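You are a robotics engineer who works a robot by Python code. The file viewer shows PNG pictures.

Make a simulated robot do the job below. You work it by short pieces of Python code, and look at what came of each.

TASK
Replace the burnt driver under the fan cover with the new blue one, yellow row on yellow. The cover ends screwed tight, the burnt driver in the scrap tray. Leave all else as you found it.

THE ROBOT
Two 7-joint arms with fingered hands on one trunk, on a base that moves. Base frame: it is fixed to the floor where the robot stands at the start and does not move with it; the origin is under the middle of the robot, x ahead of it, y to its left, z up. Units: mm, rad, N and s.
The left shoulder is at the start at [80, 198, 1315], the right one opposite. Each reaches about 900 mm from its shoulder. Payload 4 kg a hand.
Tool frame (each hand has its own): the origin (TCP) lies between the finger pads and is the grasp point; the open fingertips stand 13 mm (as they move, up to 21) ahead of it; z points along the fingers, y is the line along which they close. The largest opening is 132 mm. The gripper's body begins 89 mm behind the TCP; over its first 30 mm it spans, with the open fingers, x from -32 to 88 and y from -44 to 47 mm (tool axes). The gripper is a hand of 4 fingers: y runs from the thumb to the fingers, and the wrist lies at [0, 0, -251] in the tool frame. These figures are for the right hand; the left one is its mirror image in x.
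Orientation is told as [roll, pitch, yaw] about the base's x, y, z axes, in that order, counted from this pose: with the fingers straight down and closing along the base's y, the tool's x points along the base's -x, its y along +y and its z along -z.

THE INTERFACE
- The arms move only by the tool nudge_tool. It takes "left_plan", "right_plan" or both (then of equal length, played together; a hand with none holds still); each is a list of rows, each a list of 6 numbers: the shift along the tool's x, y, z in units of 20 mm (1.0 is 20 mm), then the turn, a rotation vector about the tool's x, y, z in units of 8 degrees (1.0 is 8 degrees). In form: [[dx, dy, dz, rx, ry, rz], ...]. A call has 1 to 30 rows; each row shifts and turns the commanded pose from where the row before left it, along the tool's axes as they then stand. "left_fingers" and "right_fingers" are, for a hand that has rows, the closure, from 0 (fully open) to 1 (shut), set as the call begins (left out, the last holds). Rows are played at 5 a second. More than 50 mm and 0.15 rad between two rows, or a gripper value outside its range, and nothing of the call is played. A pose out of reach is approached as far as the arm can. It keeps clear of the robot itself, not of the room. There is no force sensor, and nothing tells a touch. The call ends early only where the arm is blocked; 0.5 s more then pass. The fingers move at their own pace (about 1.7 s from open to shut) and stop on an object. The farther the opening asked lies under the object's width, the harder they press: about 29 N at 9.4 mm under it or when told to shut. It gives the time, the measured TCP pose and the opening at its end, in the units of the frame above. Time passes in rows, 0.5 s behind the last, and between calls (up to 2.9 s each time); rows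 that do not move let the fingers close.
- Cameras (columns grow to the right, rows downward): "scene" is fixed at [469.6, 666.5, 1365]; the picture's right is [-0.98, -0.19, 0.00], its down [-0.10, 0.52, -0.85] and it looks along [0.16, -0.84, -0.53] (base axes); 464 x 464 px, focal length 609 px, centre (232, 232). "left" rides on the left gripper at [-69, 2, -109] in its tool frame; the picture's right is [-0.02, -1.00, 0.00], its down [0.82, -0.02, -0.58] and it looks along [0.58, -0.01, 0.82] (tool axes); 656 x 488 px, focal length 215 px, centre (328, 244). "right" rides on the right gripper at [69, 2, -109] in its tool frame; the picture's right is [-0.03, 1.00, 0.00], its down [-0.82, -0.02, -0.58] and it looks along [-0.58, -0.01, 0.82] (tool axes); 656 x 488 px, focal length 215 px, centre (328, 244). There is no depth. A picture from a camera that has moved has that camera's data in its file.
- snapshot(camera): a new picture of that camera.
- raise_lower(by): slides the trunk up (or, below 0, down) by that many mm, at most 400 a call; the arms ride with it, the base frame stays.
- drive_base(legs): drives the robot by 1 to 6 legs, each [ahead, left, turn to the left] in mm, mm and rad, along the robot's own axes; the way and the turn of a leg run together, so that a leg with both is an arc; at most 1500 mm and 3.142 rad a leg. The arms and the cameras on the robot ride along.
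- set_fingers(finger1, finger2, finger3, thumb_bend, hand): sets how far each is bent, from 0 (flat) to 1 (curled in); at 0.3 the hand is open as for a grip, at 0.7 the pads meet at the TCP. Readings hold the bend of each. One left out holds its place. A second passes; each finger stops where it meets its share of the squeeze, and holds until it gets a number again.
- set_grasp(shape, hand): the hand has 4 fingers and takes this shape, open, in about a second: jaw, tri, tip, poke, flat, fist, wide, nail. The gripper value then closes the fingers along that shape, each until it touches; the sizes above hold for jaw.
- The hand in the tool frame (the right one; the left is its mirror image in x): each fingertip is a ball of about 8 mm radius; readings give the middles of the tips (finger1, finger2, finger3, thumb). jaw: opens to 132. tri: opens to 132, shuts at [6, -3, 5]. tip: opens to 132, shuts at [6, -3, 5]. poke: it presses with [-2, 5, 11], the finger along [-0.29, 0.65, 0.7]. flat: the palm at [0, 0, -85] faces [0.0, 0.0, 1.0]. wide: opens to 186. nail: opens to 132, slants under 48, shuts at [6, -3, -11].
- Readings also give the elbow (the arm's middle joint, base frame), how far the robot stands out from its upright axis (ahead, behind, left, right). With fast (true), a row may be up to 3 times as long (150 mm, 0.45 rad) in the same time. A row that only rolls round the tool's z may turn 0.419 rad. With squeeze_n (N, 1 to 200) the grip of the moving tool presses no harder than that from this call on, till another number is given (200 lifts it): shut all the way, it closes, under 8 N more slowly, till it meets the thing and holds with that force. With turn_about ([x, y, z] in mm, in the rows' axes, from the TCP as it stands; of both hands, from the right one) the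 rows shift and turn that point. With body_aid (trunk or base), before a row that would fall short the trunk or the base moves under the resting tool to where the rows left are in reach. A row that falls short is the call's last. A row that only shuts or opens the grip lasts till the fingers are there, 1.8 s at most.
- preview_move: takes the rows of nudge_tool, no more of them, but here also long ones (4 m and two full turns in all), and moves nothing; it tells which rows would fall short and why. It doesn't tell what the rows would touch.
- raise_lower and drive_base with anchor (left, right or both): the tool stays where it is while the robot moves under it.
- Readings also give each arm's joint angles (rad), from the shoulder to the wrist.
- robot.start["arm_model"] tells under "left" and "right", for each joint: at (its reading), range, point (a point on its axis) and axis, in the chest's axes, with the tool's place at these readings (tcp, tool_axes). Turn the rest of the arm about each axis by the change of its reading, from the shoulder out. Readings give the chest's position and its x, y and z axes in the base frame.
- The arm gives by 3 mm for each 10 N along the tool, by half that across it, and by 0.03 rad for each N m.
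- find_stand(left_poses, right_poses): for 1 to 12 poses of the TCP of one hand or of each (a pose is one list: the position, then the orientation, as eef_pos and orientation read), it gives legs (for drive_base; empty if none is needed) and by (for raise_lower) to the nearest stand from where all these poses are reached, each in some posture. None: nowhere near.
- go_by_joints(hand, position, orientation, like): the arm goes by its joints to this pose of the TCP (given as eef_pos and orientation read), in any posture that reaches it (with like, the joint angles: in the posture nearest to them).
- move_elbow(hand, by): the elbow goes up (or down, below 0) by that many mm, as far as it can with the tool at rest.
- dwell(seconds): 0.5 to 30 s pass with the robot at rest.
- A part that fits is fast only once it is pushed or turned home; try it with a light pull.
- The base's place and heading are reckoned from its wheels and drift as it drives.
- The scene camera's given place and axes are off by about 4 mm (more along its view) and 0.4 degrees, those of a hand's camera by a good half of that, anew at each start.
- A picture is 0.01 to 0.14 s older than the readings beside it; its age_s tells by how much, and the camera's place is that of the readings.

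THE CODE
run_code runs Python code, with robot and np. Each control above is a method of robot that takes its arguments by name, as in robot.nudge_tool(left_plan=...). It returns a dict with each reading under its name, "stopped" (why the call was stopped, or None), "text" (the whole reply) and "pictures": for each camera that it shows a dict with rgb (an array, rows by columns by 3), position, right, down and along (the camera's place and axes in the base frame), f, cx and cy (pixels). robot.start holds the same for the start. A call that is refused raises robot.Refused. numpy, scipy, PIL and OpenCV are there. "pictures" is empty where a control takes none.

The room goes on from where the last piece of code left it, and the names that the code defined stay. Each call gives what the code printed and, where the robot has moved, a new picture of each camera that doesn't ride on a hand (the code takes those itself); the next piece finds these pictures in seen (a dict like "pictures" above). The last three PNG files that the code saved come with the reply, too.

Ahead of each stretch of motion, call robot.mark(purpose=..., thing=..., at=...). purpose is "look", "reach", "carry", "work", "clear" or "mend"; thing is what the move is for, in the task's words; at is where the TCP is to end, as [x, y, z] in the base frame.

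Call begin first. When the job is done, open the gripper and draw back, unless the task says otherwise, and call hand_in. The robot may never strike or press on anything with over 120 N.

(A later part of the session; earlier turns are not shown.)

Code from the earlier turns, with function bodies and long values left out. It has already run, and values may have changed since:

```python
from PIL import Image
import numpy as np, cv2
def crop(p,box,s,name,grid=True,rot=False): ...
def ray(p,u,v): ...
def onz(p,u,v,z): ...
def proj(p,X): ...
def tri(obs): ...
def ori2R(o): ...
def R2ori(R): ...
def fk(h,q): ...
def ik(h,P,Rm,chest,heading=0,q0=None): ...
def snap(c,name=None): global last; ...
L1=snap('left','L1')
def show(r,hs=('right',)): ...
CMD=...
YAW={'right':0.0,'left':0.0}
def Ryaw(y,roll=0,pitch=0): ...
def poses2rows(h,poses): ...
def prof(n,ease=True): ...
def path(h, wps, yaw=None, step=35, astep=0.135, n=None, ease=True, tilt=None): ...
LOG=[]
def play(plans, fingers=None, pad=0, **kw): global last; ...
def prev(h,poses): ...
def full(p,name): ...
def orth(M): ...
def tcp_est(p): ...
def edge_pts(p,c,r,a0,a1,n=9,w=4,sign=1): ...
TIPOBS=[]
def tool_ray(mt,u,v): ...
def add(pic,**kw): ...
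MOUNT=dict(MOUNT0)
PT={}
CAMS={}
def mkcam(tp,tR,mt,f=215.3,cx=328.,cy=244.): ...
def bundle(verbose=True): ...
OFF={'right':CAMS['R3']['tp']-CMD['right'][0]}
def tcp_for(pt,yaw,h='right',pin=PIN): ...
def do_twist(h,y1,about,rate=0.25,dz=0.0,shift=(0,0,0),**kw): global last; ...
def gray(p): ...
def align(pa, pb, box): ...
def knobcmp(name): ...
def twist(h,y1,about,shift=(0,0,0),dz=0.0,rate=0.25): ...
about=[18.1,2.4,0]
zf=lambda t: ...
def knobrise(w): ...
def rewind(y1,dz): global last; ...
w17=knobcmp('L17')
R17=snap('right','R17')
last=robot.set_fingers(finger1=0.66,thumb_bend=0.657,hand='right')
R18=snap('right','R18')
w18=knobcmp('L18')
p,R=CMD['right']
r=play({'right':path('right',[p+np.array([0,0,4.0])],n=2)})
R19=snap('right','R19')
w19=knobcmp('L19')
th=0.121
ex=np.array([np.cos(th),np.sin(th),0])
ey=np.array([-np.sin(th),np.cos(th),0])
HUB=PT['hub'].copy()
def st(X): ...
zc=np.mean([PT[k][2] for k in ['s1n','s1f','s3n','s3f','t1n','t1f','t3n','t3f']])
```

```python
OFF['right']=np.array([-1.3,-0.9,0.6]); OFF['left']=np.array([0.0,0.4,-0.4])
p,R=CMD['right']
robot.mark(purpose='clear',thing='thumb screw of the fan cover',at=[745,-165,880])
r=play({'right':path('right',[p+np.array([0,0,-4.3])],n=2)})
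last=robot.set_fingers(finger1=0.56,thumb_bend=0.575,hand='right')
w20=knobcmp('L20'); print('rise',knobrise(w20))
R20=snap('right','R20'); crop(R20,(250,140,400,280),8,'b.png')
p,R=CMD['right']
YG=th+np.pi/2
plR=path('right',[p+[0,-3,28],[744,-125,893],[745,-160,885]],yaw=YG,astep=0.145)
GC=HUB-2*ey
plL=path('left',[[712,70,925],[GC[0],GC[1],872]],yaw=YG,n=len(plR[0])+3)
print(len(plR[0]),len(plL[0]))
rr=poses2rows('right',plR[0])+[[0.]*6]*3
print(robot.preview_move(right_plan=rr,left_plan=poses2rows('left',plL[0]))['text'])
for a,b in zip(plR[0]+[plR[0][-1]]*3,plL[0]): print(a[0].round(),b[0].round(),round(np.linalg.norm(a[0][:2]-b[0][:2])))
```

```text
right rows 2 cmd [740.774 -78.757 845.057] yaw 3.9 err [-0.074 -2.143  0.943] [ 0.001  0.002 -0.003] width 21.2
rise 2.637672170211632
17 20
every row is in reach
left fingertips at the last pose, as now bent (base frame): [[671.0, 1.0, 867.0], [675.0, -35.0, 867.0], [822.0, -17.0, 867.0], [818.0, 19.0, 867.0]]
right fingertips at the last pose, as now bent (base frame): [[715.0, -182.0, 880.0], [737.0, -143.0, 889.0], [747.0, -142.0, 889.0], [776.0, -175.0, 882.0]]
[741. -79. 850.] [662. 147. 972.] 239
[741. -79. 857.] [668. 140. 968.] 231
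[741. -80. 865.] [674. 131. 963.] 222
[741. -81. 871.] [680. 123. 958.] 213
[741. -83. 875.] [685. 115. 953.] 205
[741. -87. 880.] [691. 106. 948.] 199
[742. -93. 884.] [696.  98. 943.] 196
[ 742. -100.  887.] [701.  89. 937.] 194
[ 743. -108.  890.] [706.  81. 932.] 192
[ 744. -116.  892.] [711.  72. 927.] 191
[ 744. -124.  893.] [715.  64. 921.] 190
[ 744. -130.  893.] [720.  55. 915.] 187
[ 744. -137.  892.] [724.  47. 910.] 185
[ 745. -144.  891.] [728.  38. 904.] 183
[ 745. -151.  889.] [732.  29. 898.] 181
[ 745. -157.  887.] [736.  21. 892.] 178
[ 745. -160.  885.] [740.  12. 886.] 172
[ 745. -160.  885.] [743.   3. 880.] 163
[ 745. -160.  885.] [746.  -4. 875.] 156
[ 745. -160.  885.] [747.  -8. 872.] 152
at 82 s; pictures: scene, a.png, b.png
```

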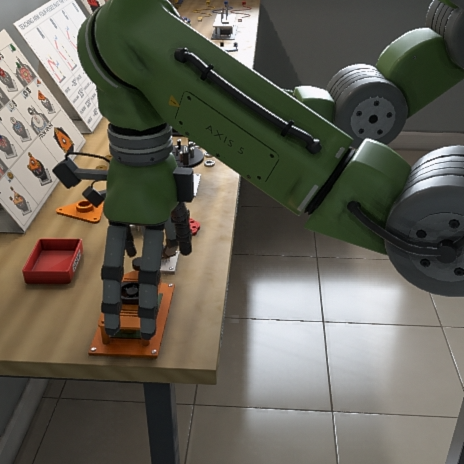

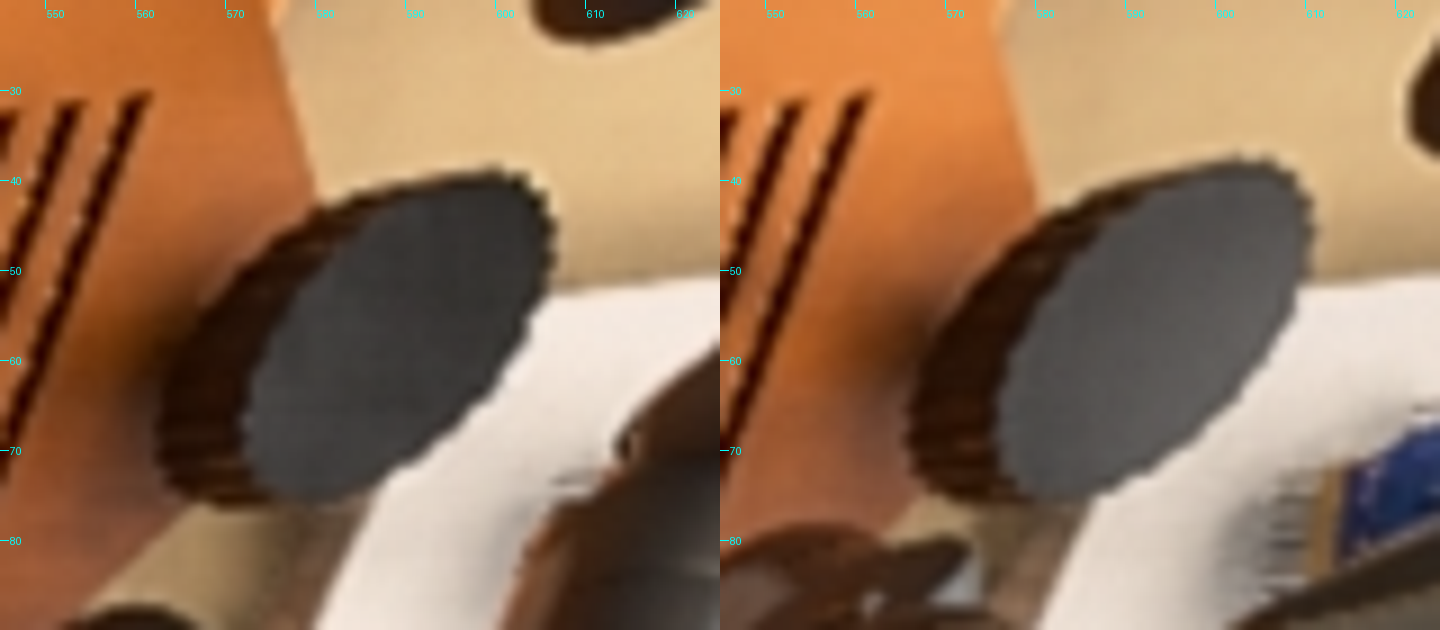

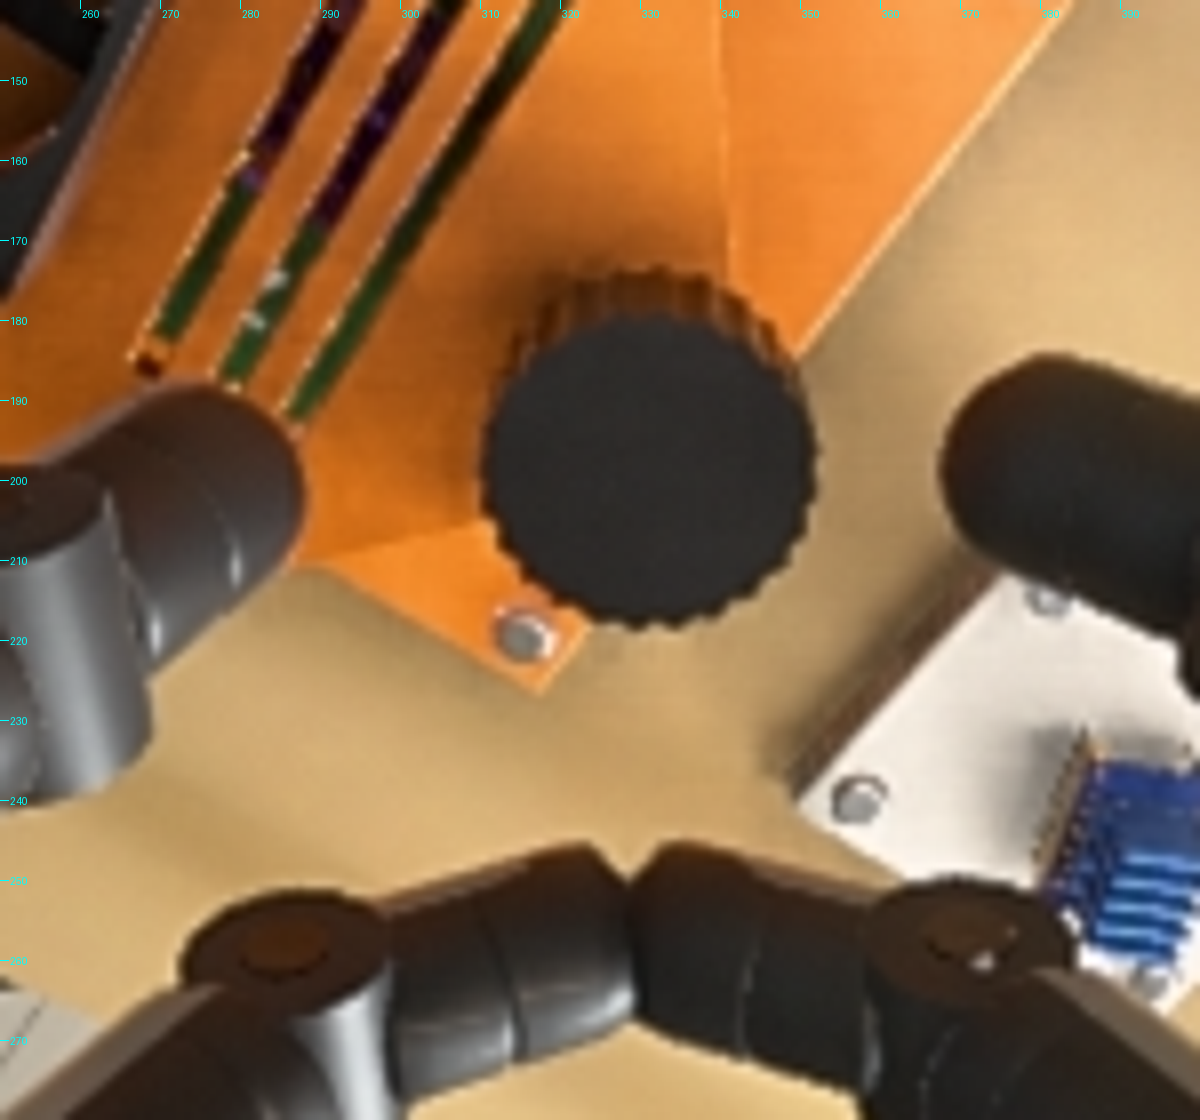

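```python
p,R=CMD['right']
plR=path('right',[p+[0,-3,28],[744,-135,893],[745,-190,885]],yaw=YG,astep=0.145)
plL=path('left',[[712,70,925],[GC[0],GC[1],872]],yaw=YG,n=len(plR[0])+2)
robot.mark(purpose='reach',thing='fan cover',at=[float(GC[0]),float(GC[1]),872])
r=play({'right':plR,'left':plL},fingers={'left':0.29}); show(r,('right','left'))
L21=snap('left','L21'); full(L21,'left.png')
R21=snap('right','R21'); full(R21,'right.png')
```

```text
right rows 19 cmd [ 745. -190.  885.] yaw 1.692 err [-0.1 -1.   1.6] [-0.001  0.001  0.001] width 46.0
left rows 19 cmd [747.417  -8.039 872.   ] yaw 1.692 err [0.383 1.039 0.5  ] [-0.001  0.005 -0.002] width 90.8
stopped None clock 86.7
  right eef_pos [744.9, -191.0, 886.6]
  right orientation [0.001, 0.001, 1.693]
  right grip_width 46.0
  right shape fingers
  right bend [0.56, 0.73, 0.73, 0.56]
  right fingertips [[18.0, 30.9, 5.8], [-17.8, 5.0, -2.2], [-18.3, -4.2, -2.4], [18.1, -30.3, 4.4]]
  right joint angles [0.028, -0.3, 0.885, 1.382, 2.094, 2.578, -1.197]
  left eef_pos [747.8, -7.0, 872.5]
  left orientation [0.005, 0.0, 1.69]
  left grip_width 90.8
  left shape jaw
  left bend [0.42, 0.42, 0.42, 0.43]
  left fingertips [[-17.9, 53.9, 5.0], [18.3, 54.6, 4.8], [17.8, -54.0, 4.8], [-17.9, -55.9, 5.1]]
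  left joint angles [-0.541, 0.079, 0.511, 1.351, 2.136, 2.529, -0.347]
  chest [295.6, 17.1, 1335.0]
at 87 s; pictures: scene, left.png, right.png
```

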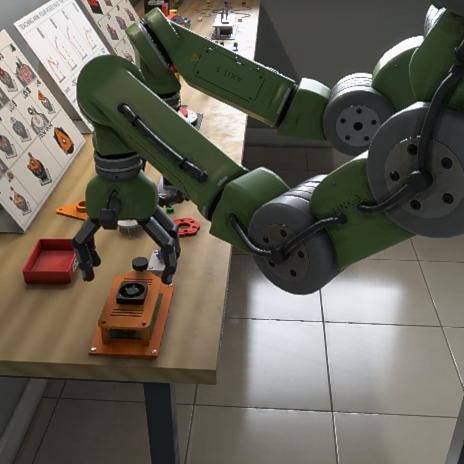

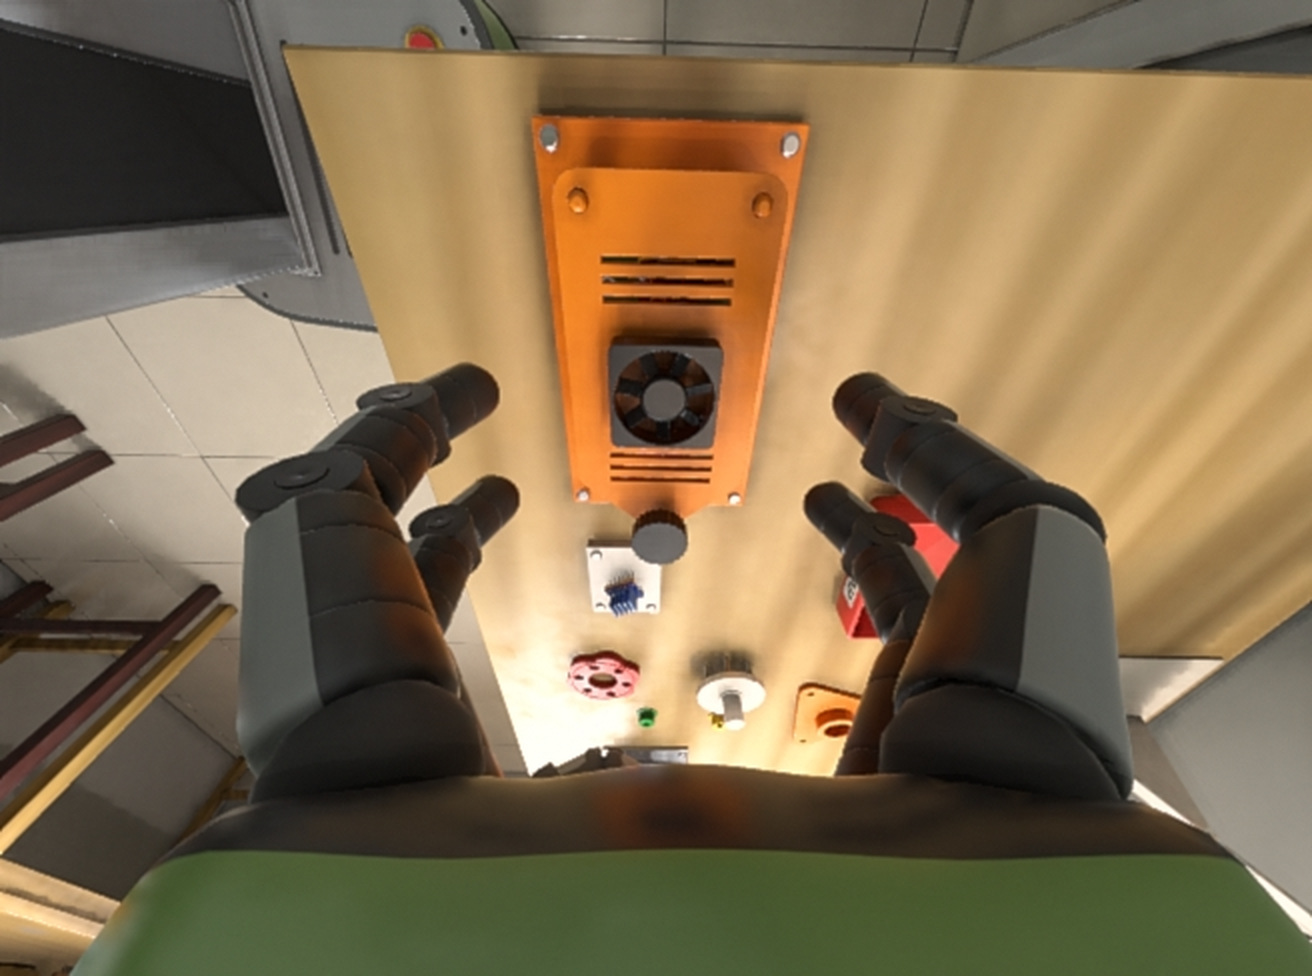

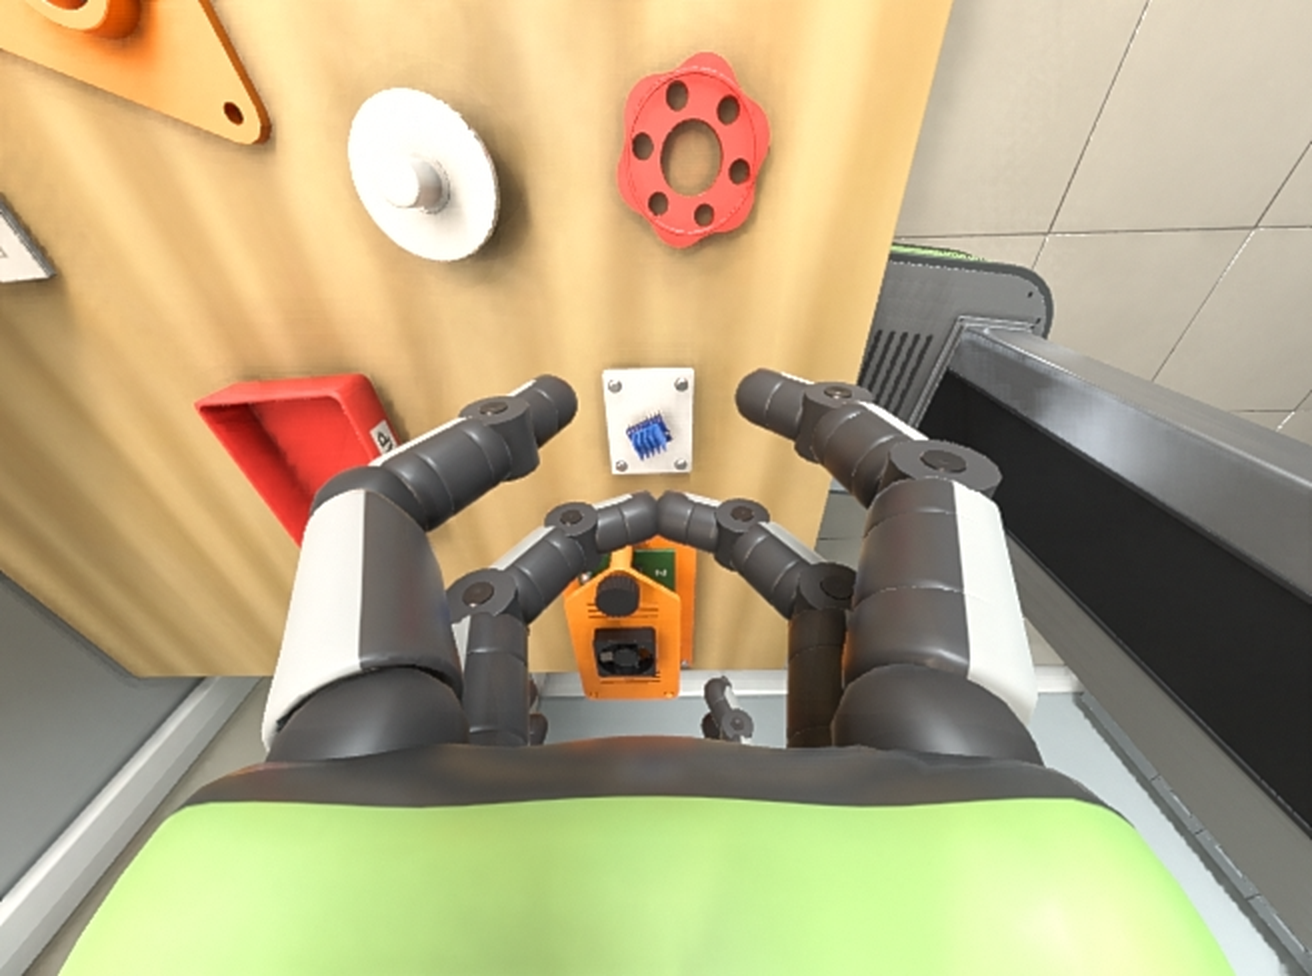

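```python
crop(L21,(260,50,410,170),8,'a.png')
crop(L21,(270,200,390,320),9,'b.png')
crop(R21,(290,175,360,245),14,'c.png')
```

```text
at 87 s; pictures: a.png, b.png, c.png
```

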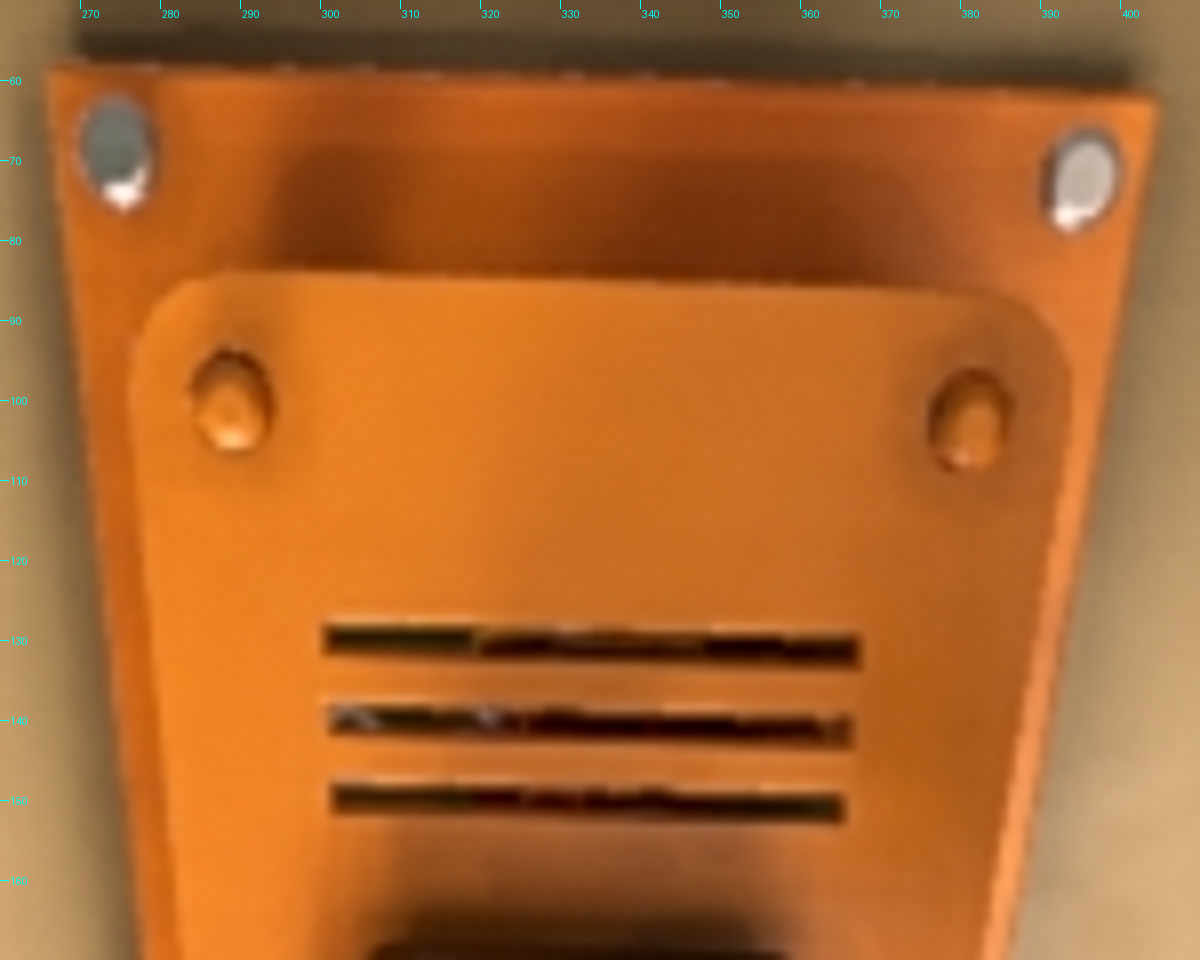

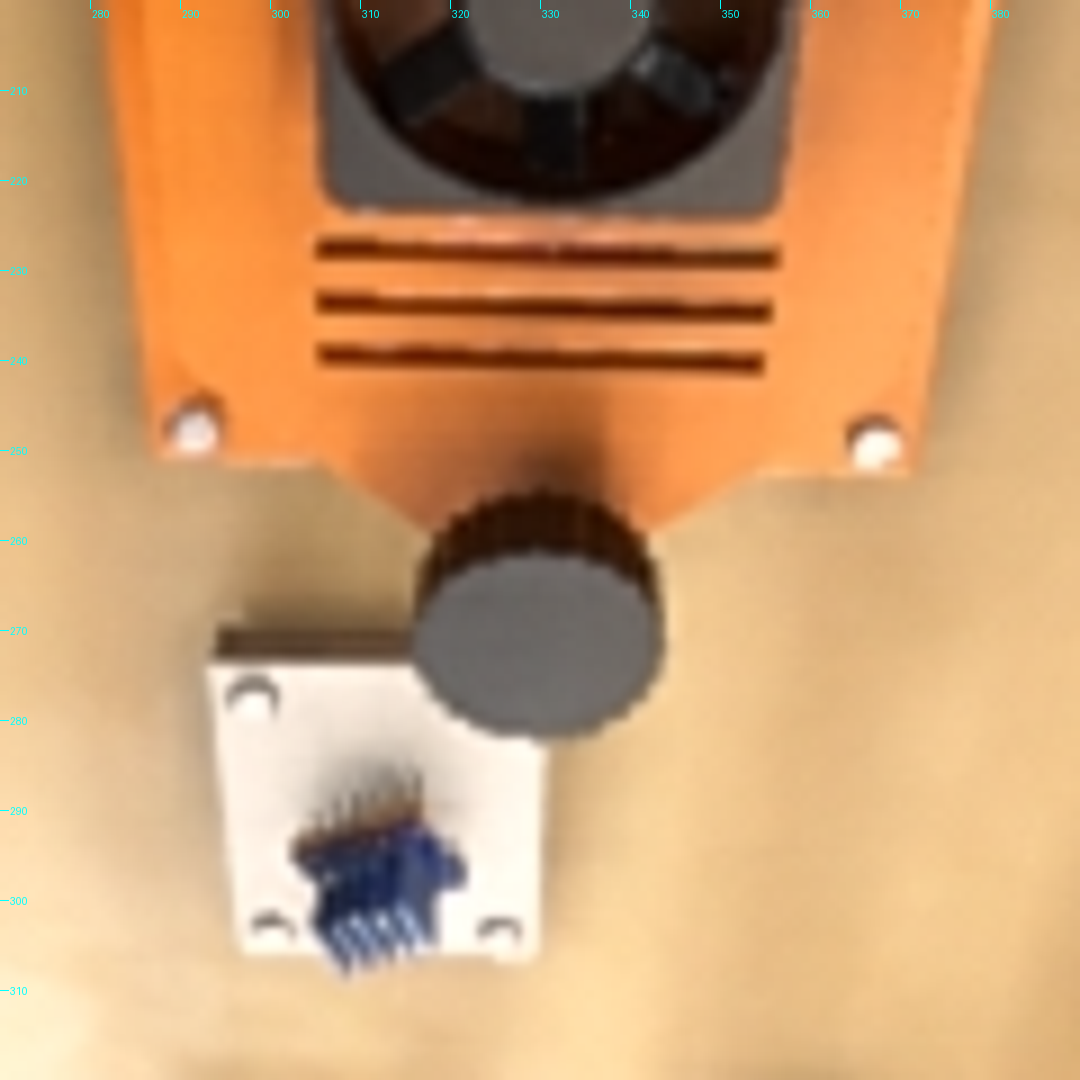

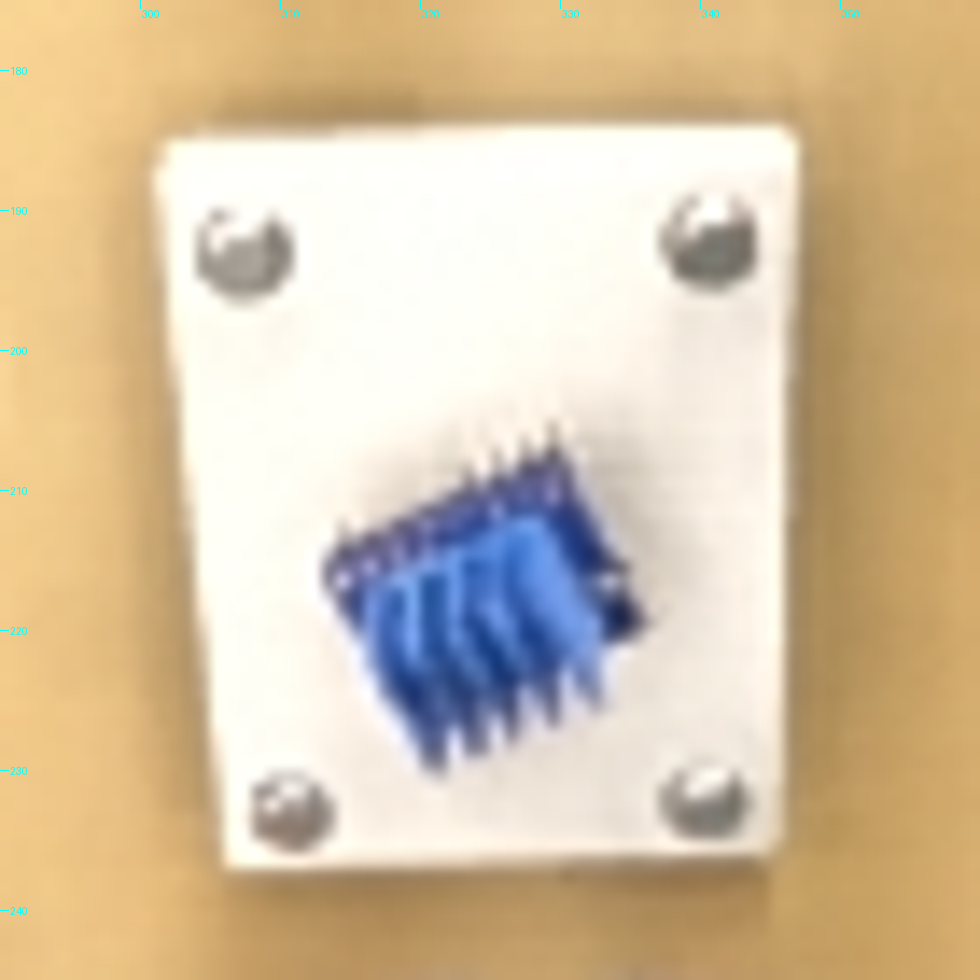

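```python
add('L21',bNL=(274.4,69),bFL=(395,72.3),bNR=(291.5,247.2),bFR=(367.2,249.2),sNL=(298,278),sNR=(300,303.5),sFR=(325.5,304))
add('R21',sFR=(307.4,193),sNR=(340.6,192.2),sFL=(310.8,233),sNL=(340.3,232.2))
def tipobs(p,half,z=5.0,which=(0,1,2,3)):
    cam=p['cam']; sx=1 if cam=='right' else -1
    out=[]
    for i,t in enumerate([(18*sx,half,z),(-18*sx,half,z),(-18*sx,-half,z),(18*sx,-half,z)]):
        if i not in which: continue
        c=mkcam(np.zeros(3),np.eye(3),MOUNT[cam]); uv=proj(c,t); d=(np.array(t)-c['position'])@c['along']; r_=8*215.3/d
        a=(-100,10) if uv[0]<328 else (170,280)
        out.append((cam,np.array(t,float),edge_pts(p,uv,r_,*a,w=5)))
    return out
TIPOBS+=tipobs(L21,54.7)+tipobs(L1,74)
bundle()
c=CAMS['L21']
for nm,uv in dict(t1n=(300.5,129.7),t1f=(367.5,131.5),t3n=(301.5,149.6),t3f=(365.4,151.1),s3n=(305.3,227.6),s3f=(356.5,228.7),s1n=(305.5,239.3),s1f=(354.7,240.4),pinN=(288.8,100),pinF=(381.4,102.6)).items():
    X=onz(c,*uv,zc); print(nm,st(X),st(PT[nm]) if nm in PT else '', c['tR'].T@(X-c['tp']))
print('knob',st(onz(c,330,271.5,840)))
print(c['tp']-CMD['left'][0],R2ori(c['tR']))
```

```text
mount [ 0.321 -0.295 -1.282 -0.673  1.483  0.463] [ 2.404  2.355  2.445  1.238 -0.533  1.086]
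L1 [-0.224  0.023  0.155 -0.389  0.181  0.092] [659.036 152.046 974.484]
L21 [ 0.329 -0.284  0.166  0.087 -0.153 -0.284] [747.044  -7.929 872.415]
R1 [-0.462  0.229 -0.086  0.21   0.271  0.08 ] [ 650.268 -138.346  975.584]
R21 [ 0.215  0.17   0.084  0.073 -0.084 -0.064] [ 744.901 -191.042  887.602]
R3 [ 0.14   0.265  0.231 -0.287 -0.023  0.118] [753.7   -70.757 886.647]
R5 [-0.049 -0.389 -0.59   0.273  0.005  0.188] [750.174 -88.606 836.448]
S0 [ 5.053 -3.383 -0.135 -2.88  -1.574 -2.697] None
knob [754.784 -69.523 836.085] {'L1': 0.7, 'R1': 0.5, 'R3': 0.1, 'S0': 0.5, 'R5': 0.4}
hub [746.929  -5.798 832.09 ] {'L1': 0.3, 'R1': 0.1, 'R3': 0.6, 'S0': 0.2, 'R5': 0.3}
bNR [714.633 -87.569 786.611] {'L1': 0.5, 'R1': 0.1, 'R3': 0.1, 'S0': 0.1, 'L21': 0.4}
bFR [797.979 -77.607 786.747] {'L1': 0.3, 'R1': 0.1, 'R3': 0.2, 'R5': 0.0, 'L21': 0.2}
bNL [695.866  65.184 786.662] {'L1': 0.2, 'R1': 0.1, 'S0': 0.2, 'L21': 0.0}
bFL [779.562  75.447 786.473] {'L1': 0.2, 'S0': 0.2, 'L21': 0.2}
sNL [ 724.867 -130.641  788.565] {'L1': 0.2, 'R1': 0.1, 'R3': 0.1, 'S0': 0.0, 'L21': 0.2, 'R21': 0.1}
sNR [ 730.614 -178.091  788.228] {'L1': 0.2, 'R1': 0.2, 'R3': 0.1, 'S0': 0.2, 'L21': 0.2, 'R21': 0.1}
sFR [ 764.465 -174.123  788.427] {'L1': 0.1, 'R1': 0.2, 'R3': 0.1, 'S0': 0.3, 'L21': 0.1, 'R21': 0.1}
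s1n [730.426 -50.329 821.713] {'L1': 0.3, 'R1': 0.5, 'R3': 0.3, 'S0': 0.3, 'R5': 0.4}
s1f [773.629 -45.331 821.759] {'L1': 0.1, 'R1': 0.4, 'R3': 0.0, 'S0': 0.1, 'R5': 0.1}
s3n [728.799 -38.422 821.74 ] {'L1': 0.3, 'R1': 0.7, 'R3': 0.1, 'R5': 0.2}
s3f [772.24  -33.124 821.6  ] {'L1': 0.1, 'R1': 0.1, 'R3': 0.1}
t1n [719.914  35.138 821.557] {'L1': 0.0, 'R3': 0.1, 'S0': 0.1}
t1f [763.352  40.404 821.795] {'L1': 0.3, 'R3': 0.1, 'S0': 0.2}
t3n [721.379  23.157 821.799] {'L1': 0.2, 'R3': 0.0, 'S0': 0.3}
t3f [764.932  28.478 821.653] {'L1': 0.5, 'R3': 0.2, 'S0': 0.4}
pinN [711.691  50.237 822.091] {'L1': 0.1, 'R3': 0.1}
sFL [ 758.452 -126.547  788.677] {'R1': 0.2, 'R3': 0.3, 'S0': 0.3, 'R5': 0.4, 'R21': 0.1}
t1n [-22.     44.34  822.588] [-22.09   44.181 821.557] [-46.074  21.478  50.   ]
t1f [ 21.475  44.281 822.588] [ 21.665  44.166 821.795] [-46.096 -21.995  49.783]
t3n [-21.94   32.296 822.588] [-22.083  32.11  821.799] [-34.03   21.397  49.983]
t3f [ 21.571  32.335 822.588] [ 21.794  32.135 821.653] [-34.151 -22.113  49.765]
s3n [-21.737 -29.283 822.588] [-22.15  -29.913 821.74 ] [27.548 21.08  49.893]
s3f [ 21.571 -29.311 822.588] [ 21.613 -29.898 821.6  ] [ 27.495 -22.227  49.677]
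s1n [-22.023 -41.201 822.588] [-21.972 -41.93  821.713] [39.467 21.343 49.877]
s1f [ 21.168 -41.303 822.588] [ 21.518 -42.184 821.759] [ 39.488 -21.847  49.661]
pinN [-28.252  60.193 822.588] [-28.431  60.162 822.091] [-61.916  27.76   50.054]
pinF [ 27.905  60.127 822.588]  [-61.954 -28.397  49.774]
knob [ -0.021 -62.658 840.   ]
[-0.373  0.11   0.415] [ 0.005 -0.001  1.69 ]
at 87 s; pictures: none, as the robot has not moved
```

```python
zc=821.7; HUB=PT['hub'].copy()
p,R=CMD['left']
tgt=p+R@np.array([0,-0.4,47.7])
robot.mark(purpose='reach',thing='fan cover',at=[float(x) for x in tgt])
r=play({'left':path('left',[tgt],step=15)})
L22=snap('left','L22')
r=play({'left':([tuple(CMD['left'])]*2,YAW['left'])},fingers={'left':0.51},squeeze_n=20); show(r,('left',)); print(r['chest axes'])
L23=snap('left','L23'); full(L22,'a.png'); full(L23,'left.png')
R23=snap('right','R23'); crop(R23,(260,250,400,380),8,'c.png')
```

```text
left rows 5 cmd [747.814  -7.991 824.3  ] yaw 1.692 err [-0.314  0.291  1.6  ] [-0.004  0.001 -0.002] width 90.8
left rows 2 cmd [747.814  -7.991 824.3  ] yaw 1.692 err [-0.714  0.091  1.7  ] [-0.003  0.001  0.002] width 67.9
stopped None clock 89.6
  left eef_pos [747.1, -7.9, 826.0]
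  left orientation [0.001, 0.003, 1.694]
  left grip_width 67.9
  left shape jaw
  left bend [0.51, 0.51, 0.49, 0.49]
  left fingertips [[-17.6, 39.9, 4.8], [18.1, 40.3, 5.0], [18.5, -42.3, 4.7], [-18.3, -43.4, 5.3]]
  left joint angles [-0.539, 0.119, 0.36, 1.368, 2.279, 2.335, -0.202]
  chest [296.0, 18.5, 1329.0]
[[1.0, -0.0012, -0.0015], [0.0012, 1.0, 0.0007], [0.0015, -0.0007, 1.0]]
at 90 s; pictures: scene, a.png, left.png, c.png
```

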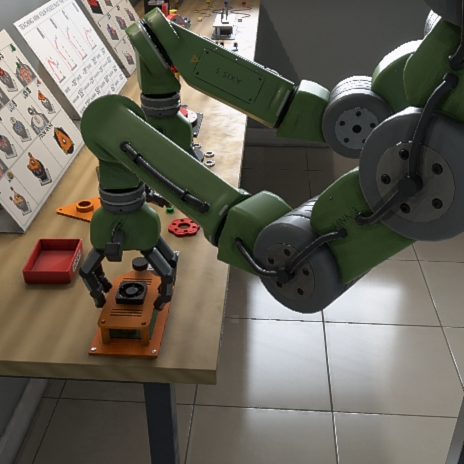

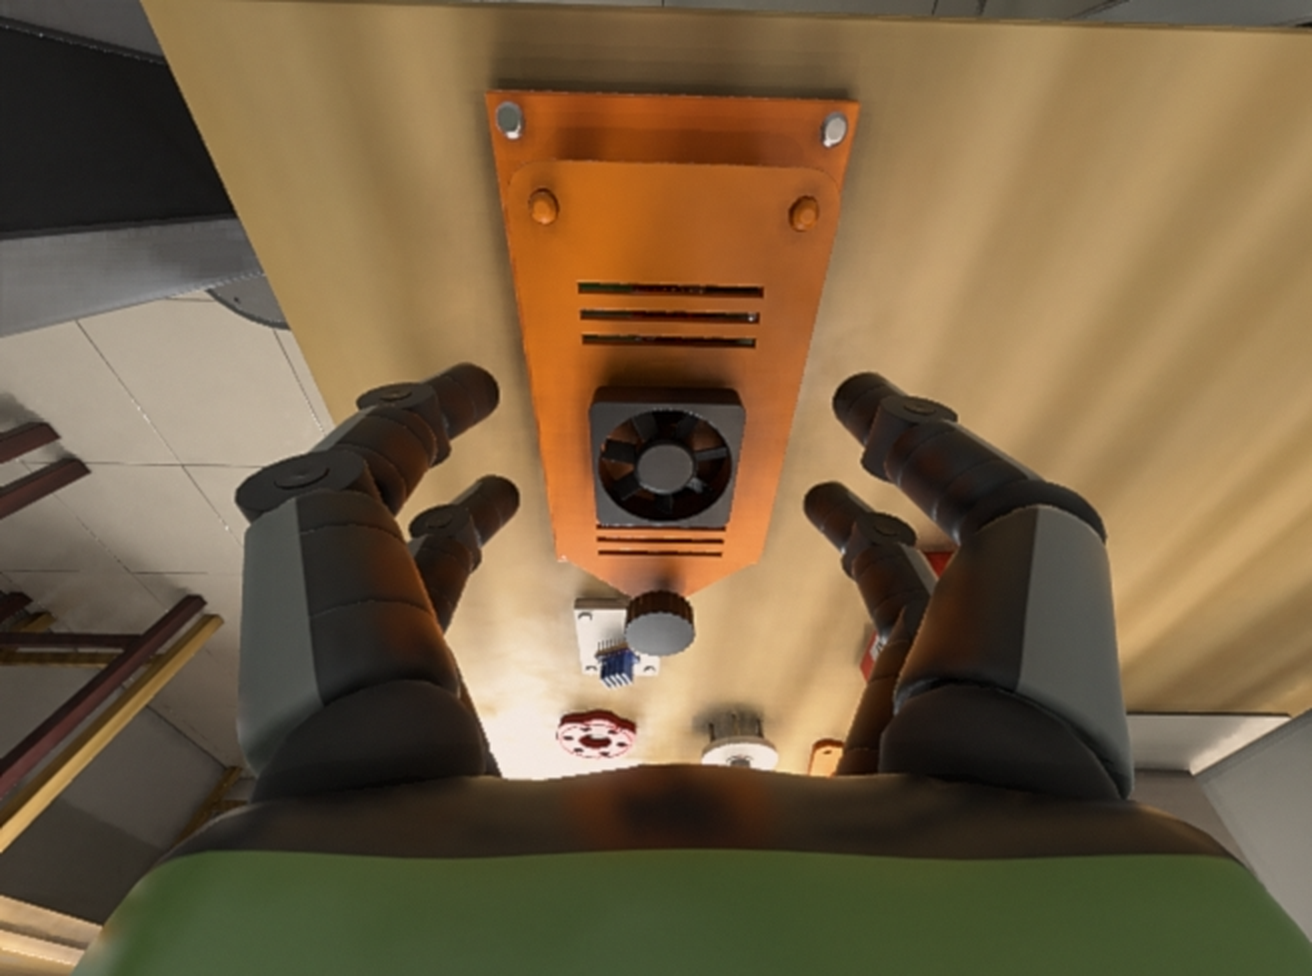

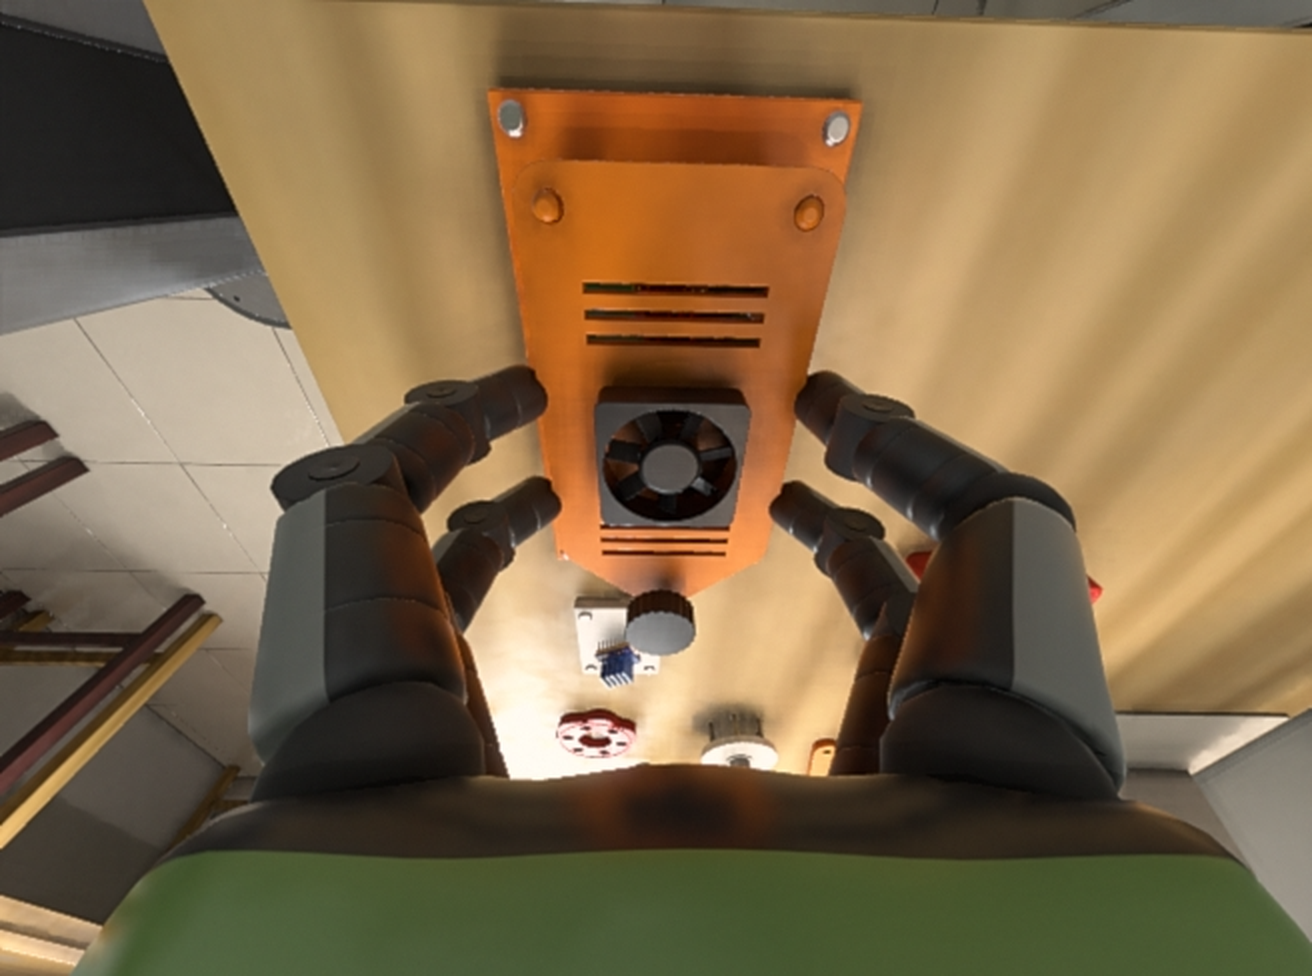

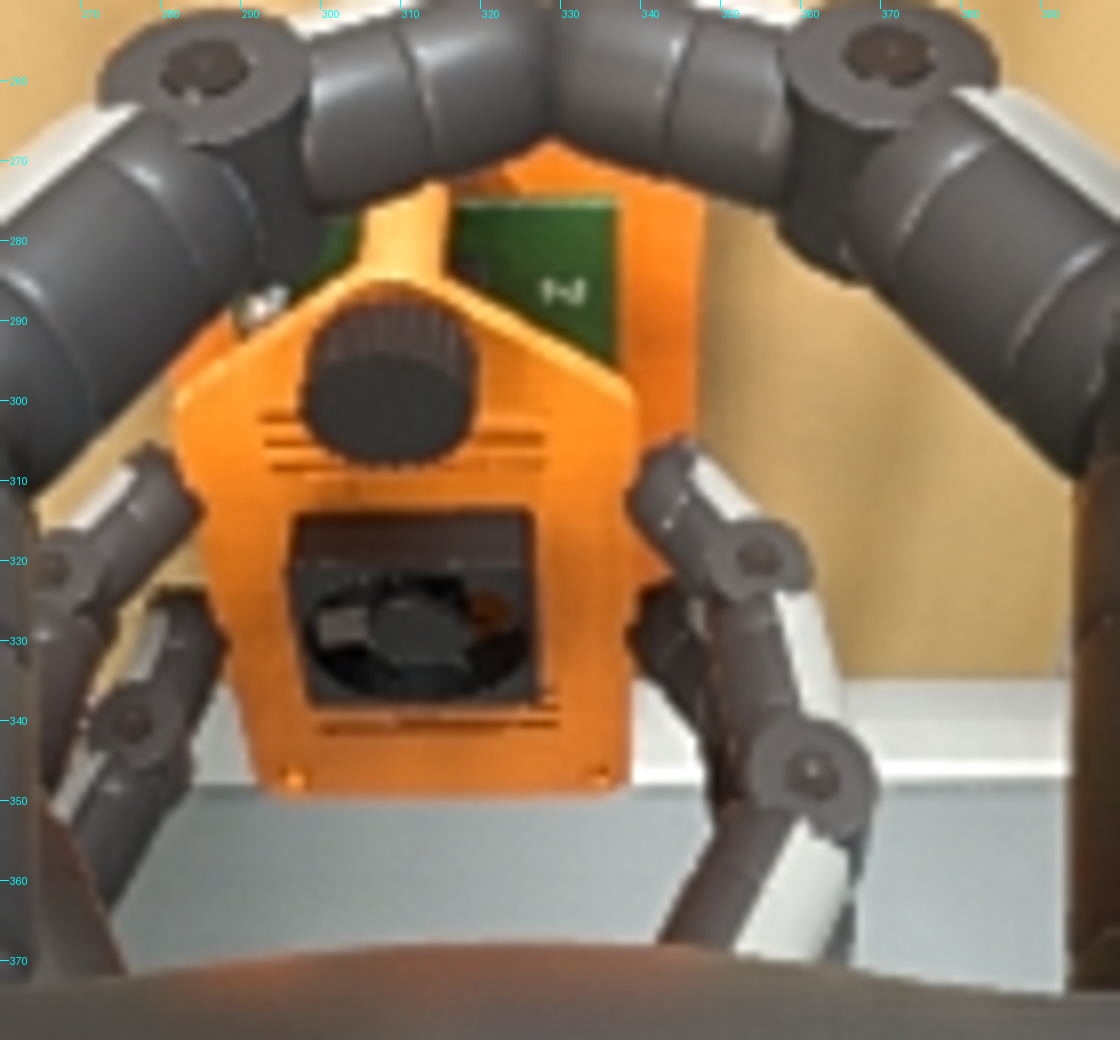

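```python
SEAT=[CMD['left'][0].copy(),CMD['left'][1].copy()]
robot.mark(purpose='carry',thing='fan cover',at=[735,215,900])
p,R=CMD['left']
r=play({'left':([(p+[0,0,z],R) for z in (2,5,9,14)],YAW['left'])}); show(r,('left',))
L24=snap('left','L24'); full(L24,'left.png')
R24=snap('right','R24'); crop(R24,(260,250,400,380),8,'c.png')
```

```text
left rows 4 cmd [747.814  -7.991 838.3  ] yaw 1.692 err [-0.814 -1.109  1.7  ] [-0.001 -0.002 -0.002] width 66.0
stopped None clock 91.7
  left eef_pos [747.0, -9.1, 840.0]
  left orientation [-0.002, 0.001, 1.69]
  left grip_width 66.0
  left shape jaw
  left bend [0.5, 0.5, 0.5, 0.5]
  left fingertips [[-18.9, 40.3, 4.8], [18.0, 41.0, 5.2], [18.3, -40.3, 5.4], [-17.6, -41.0, 4.7]]
  left joint angles [-0.541, 0.108, 0.398, 1.377, 2.234, 2.398, -0.248]
  chest [296.5, 18.7, 1329.0]
at 92 s; pictures: scene, left.png, c.png
```

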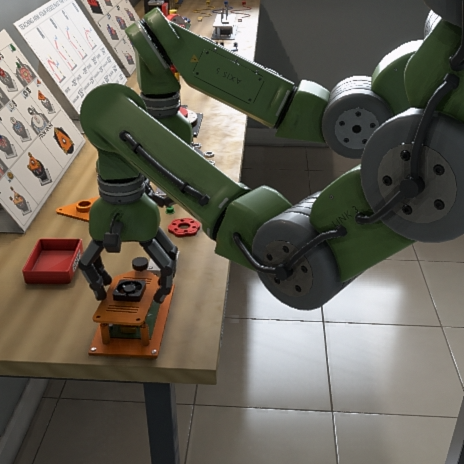

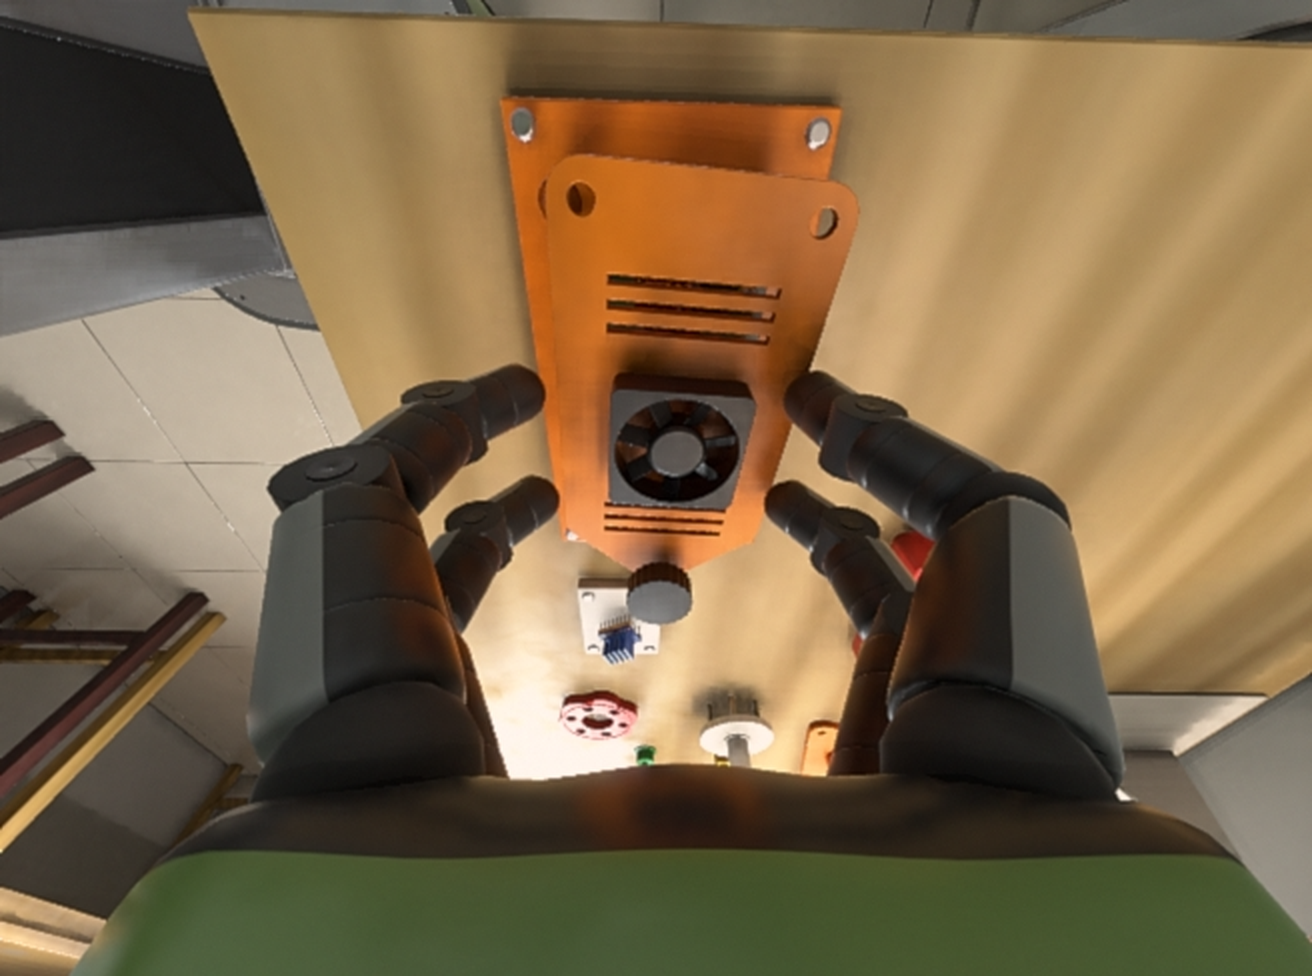

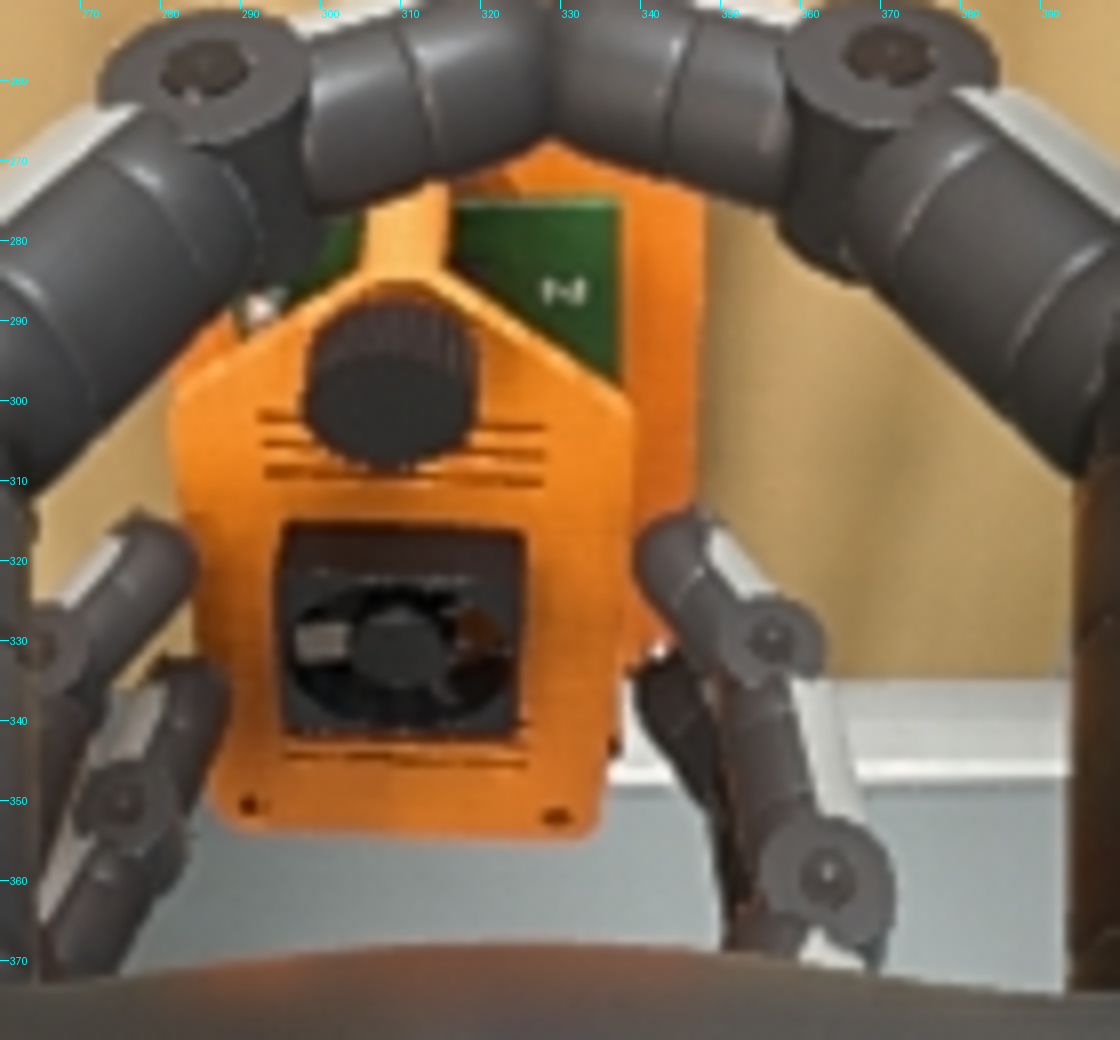

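```python
def side(ims,name):
    im=Image.new('RGB',(sum(i.width for i in ims),max(i.height for i in ims))); x=0
    for i in ims: im.paste(i,(x,0)); x+=i.width
    im.save(name)
side([crop(L22,(300,270,360,335),8,'t.png'),crop(L23,(300,270,360,335),8,'t.png'),crop(L24,(300,255,360,320),8,'t.png')],'a.png')
crop(L24,(240,40,440,180),7,'b.png')
S24=snap('scene','S24'); crop(S24,(80,235,190,365),9,'c.png')
import os; os.remove('t.png')
```

```text
at 92 s; pictures: a.png, b.png, c.png
```

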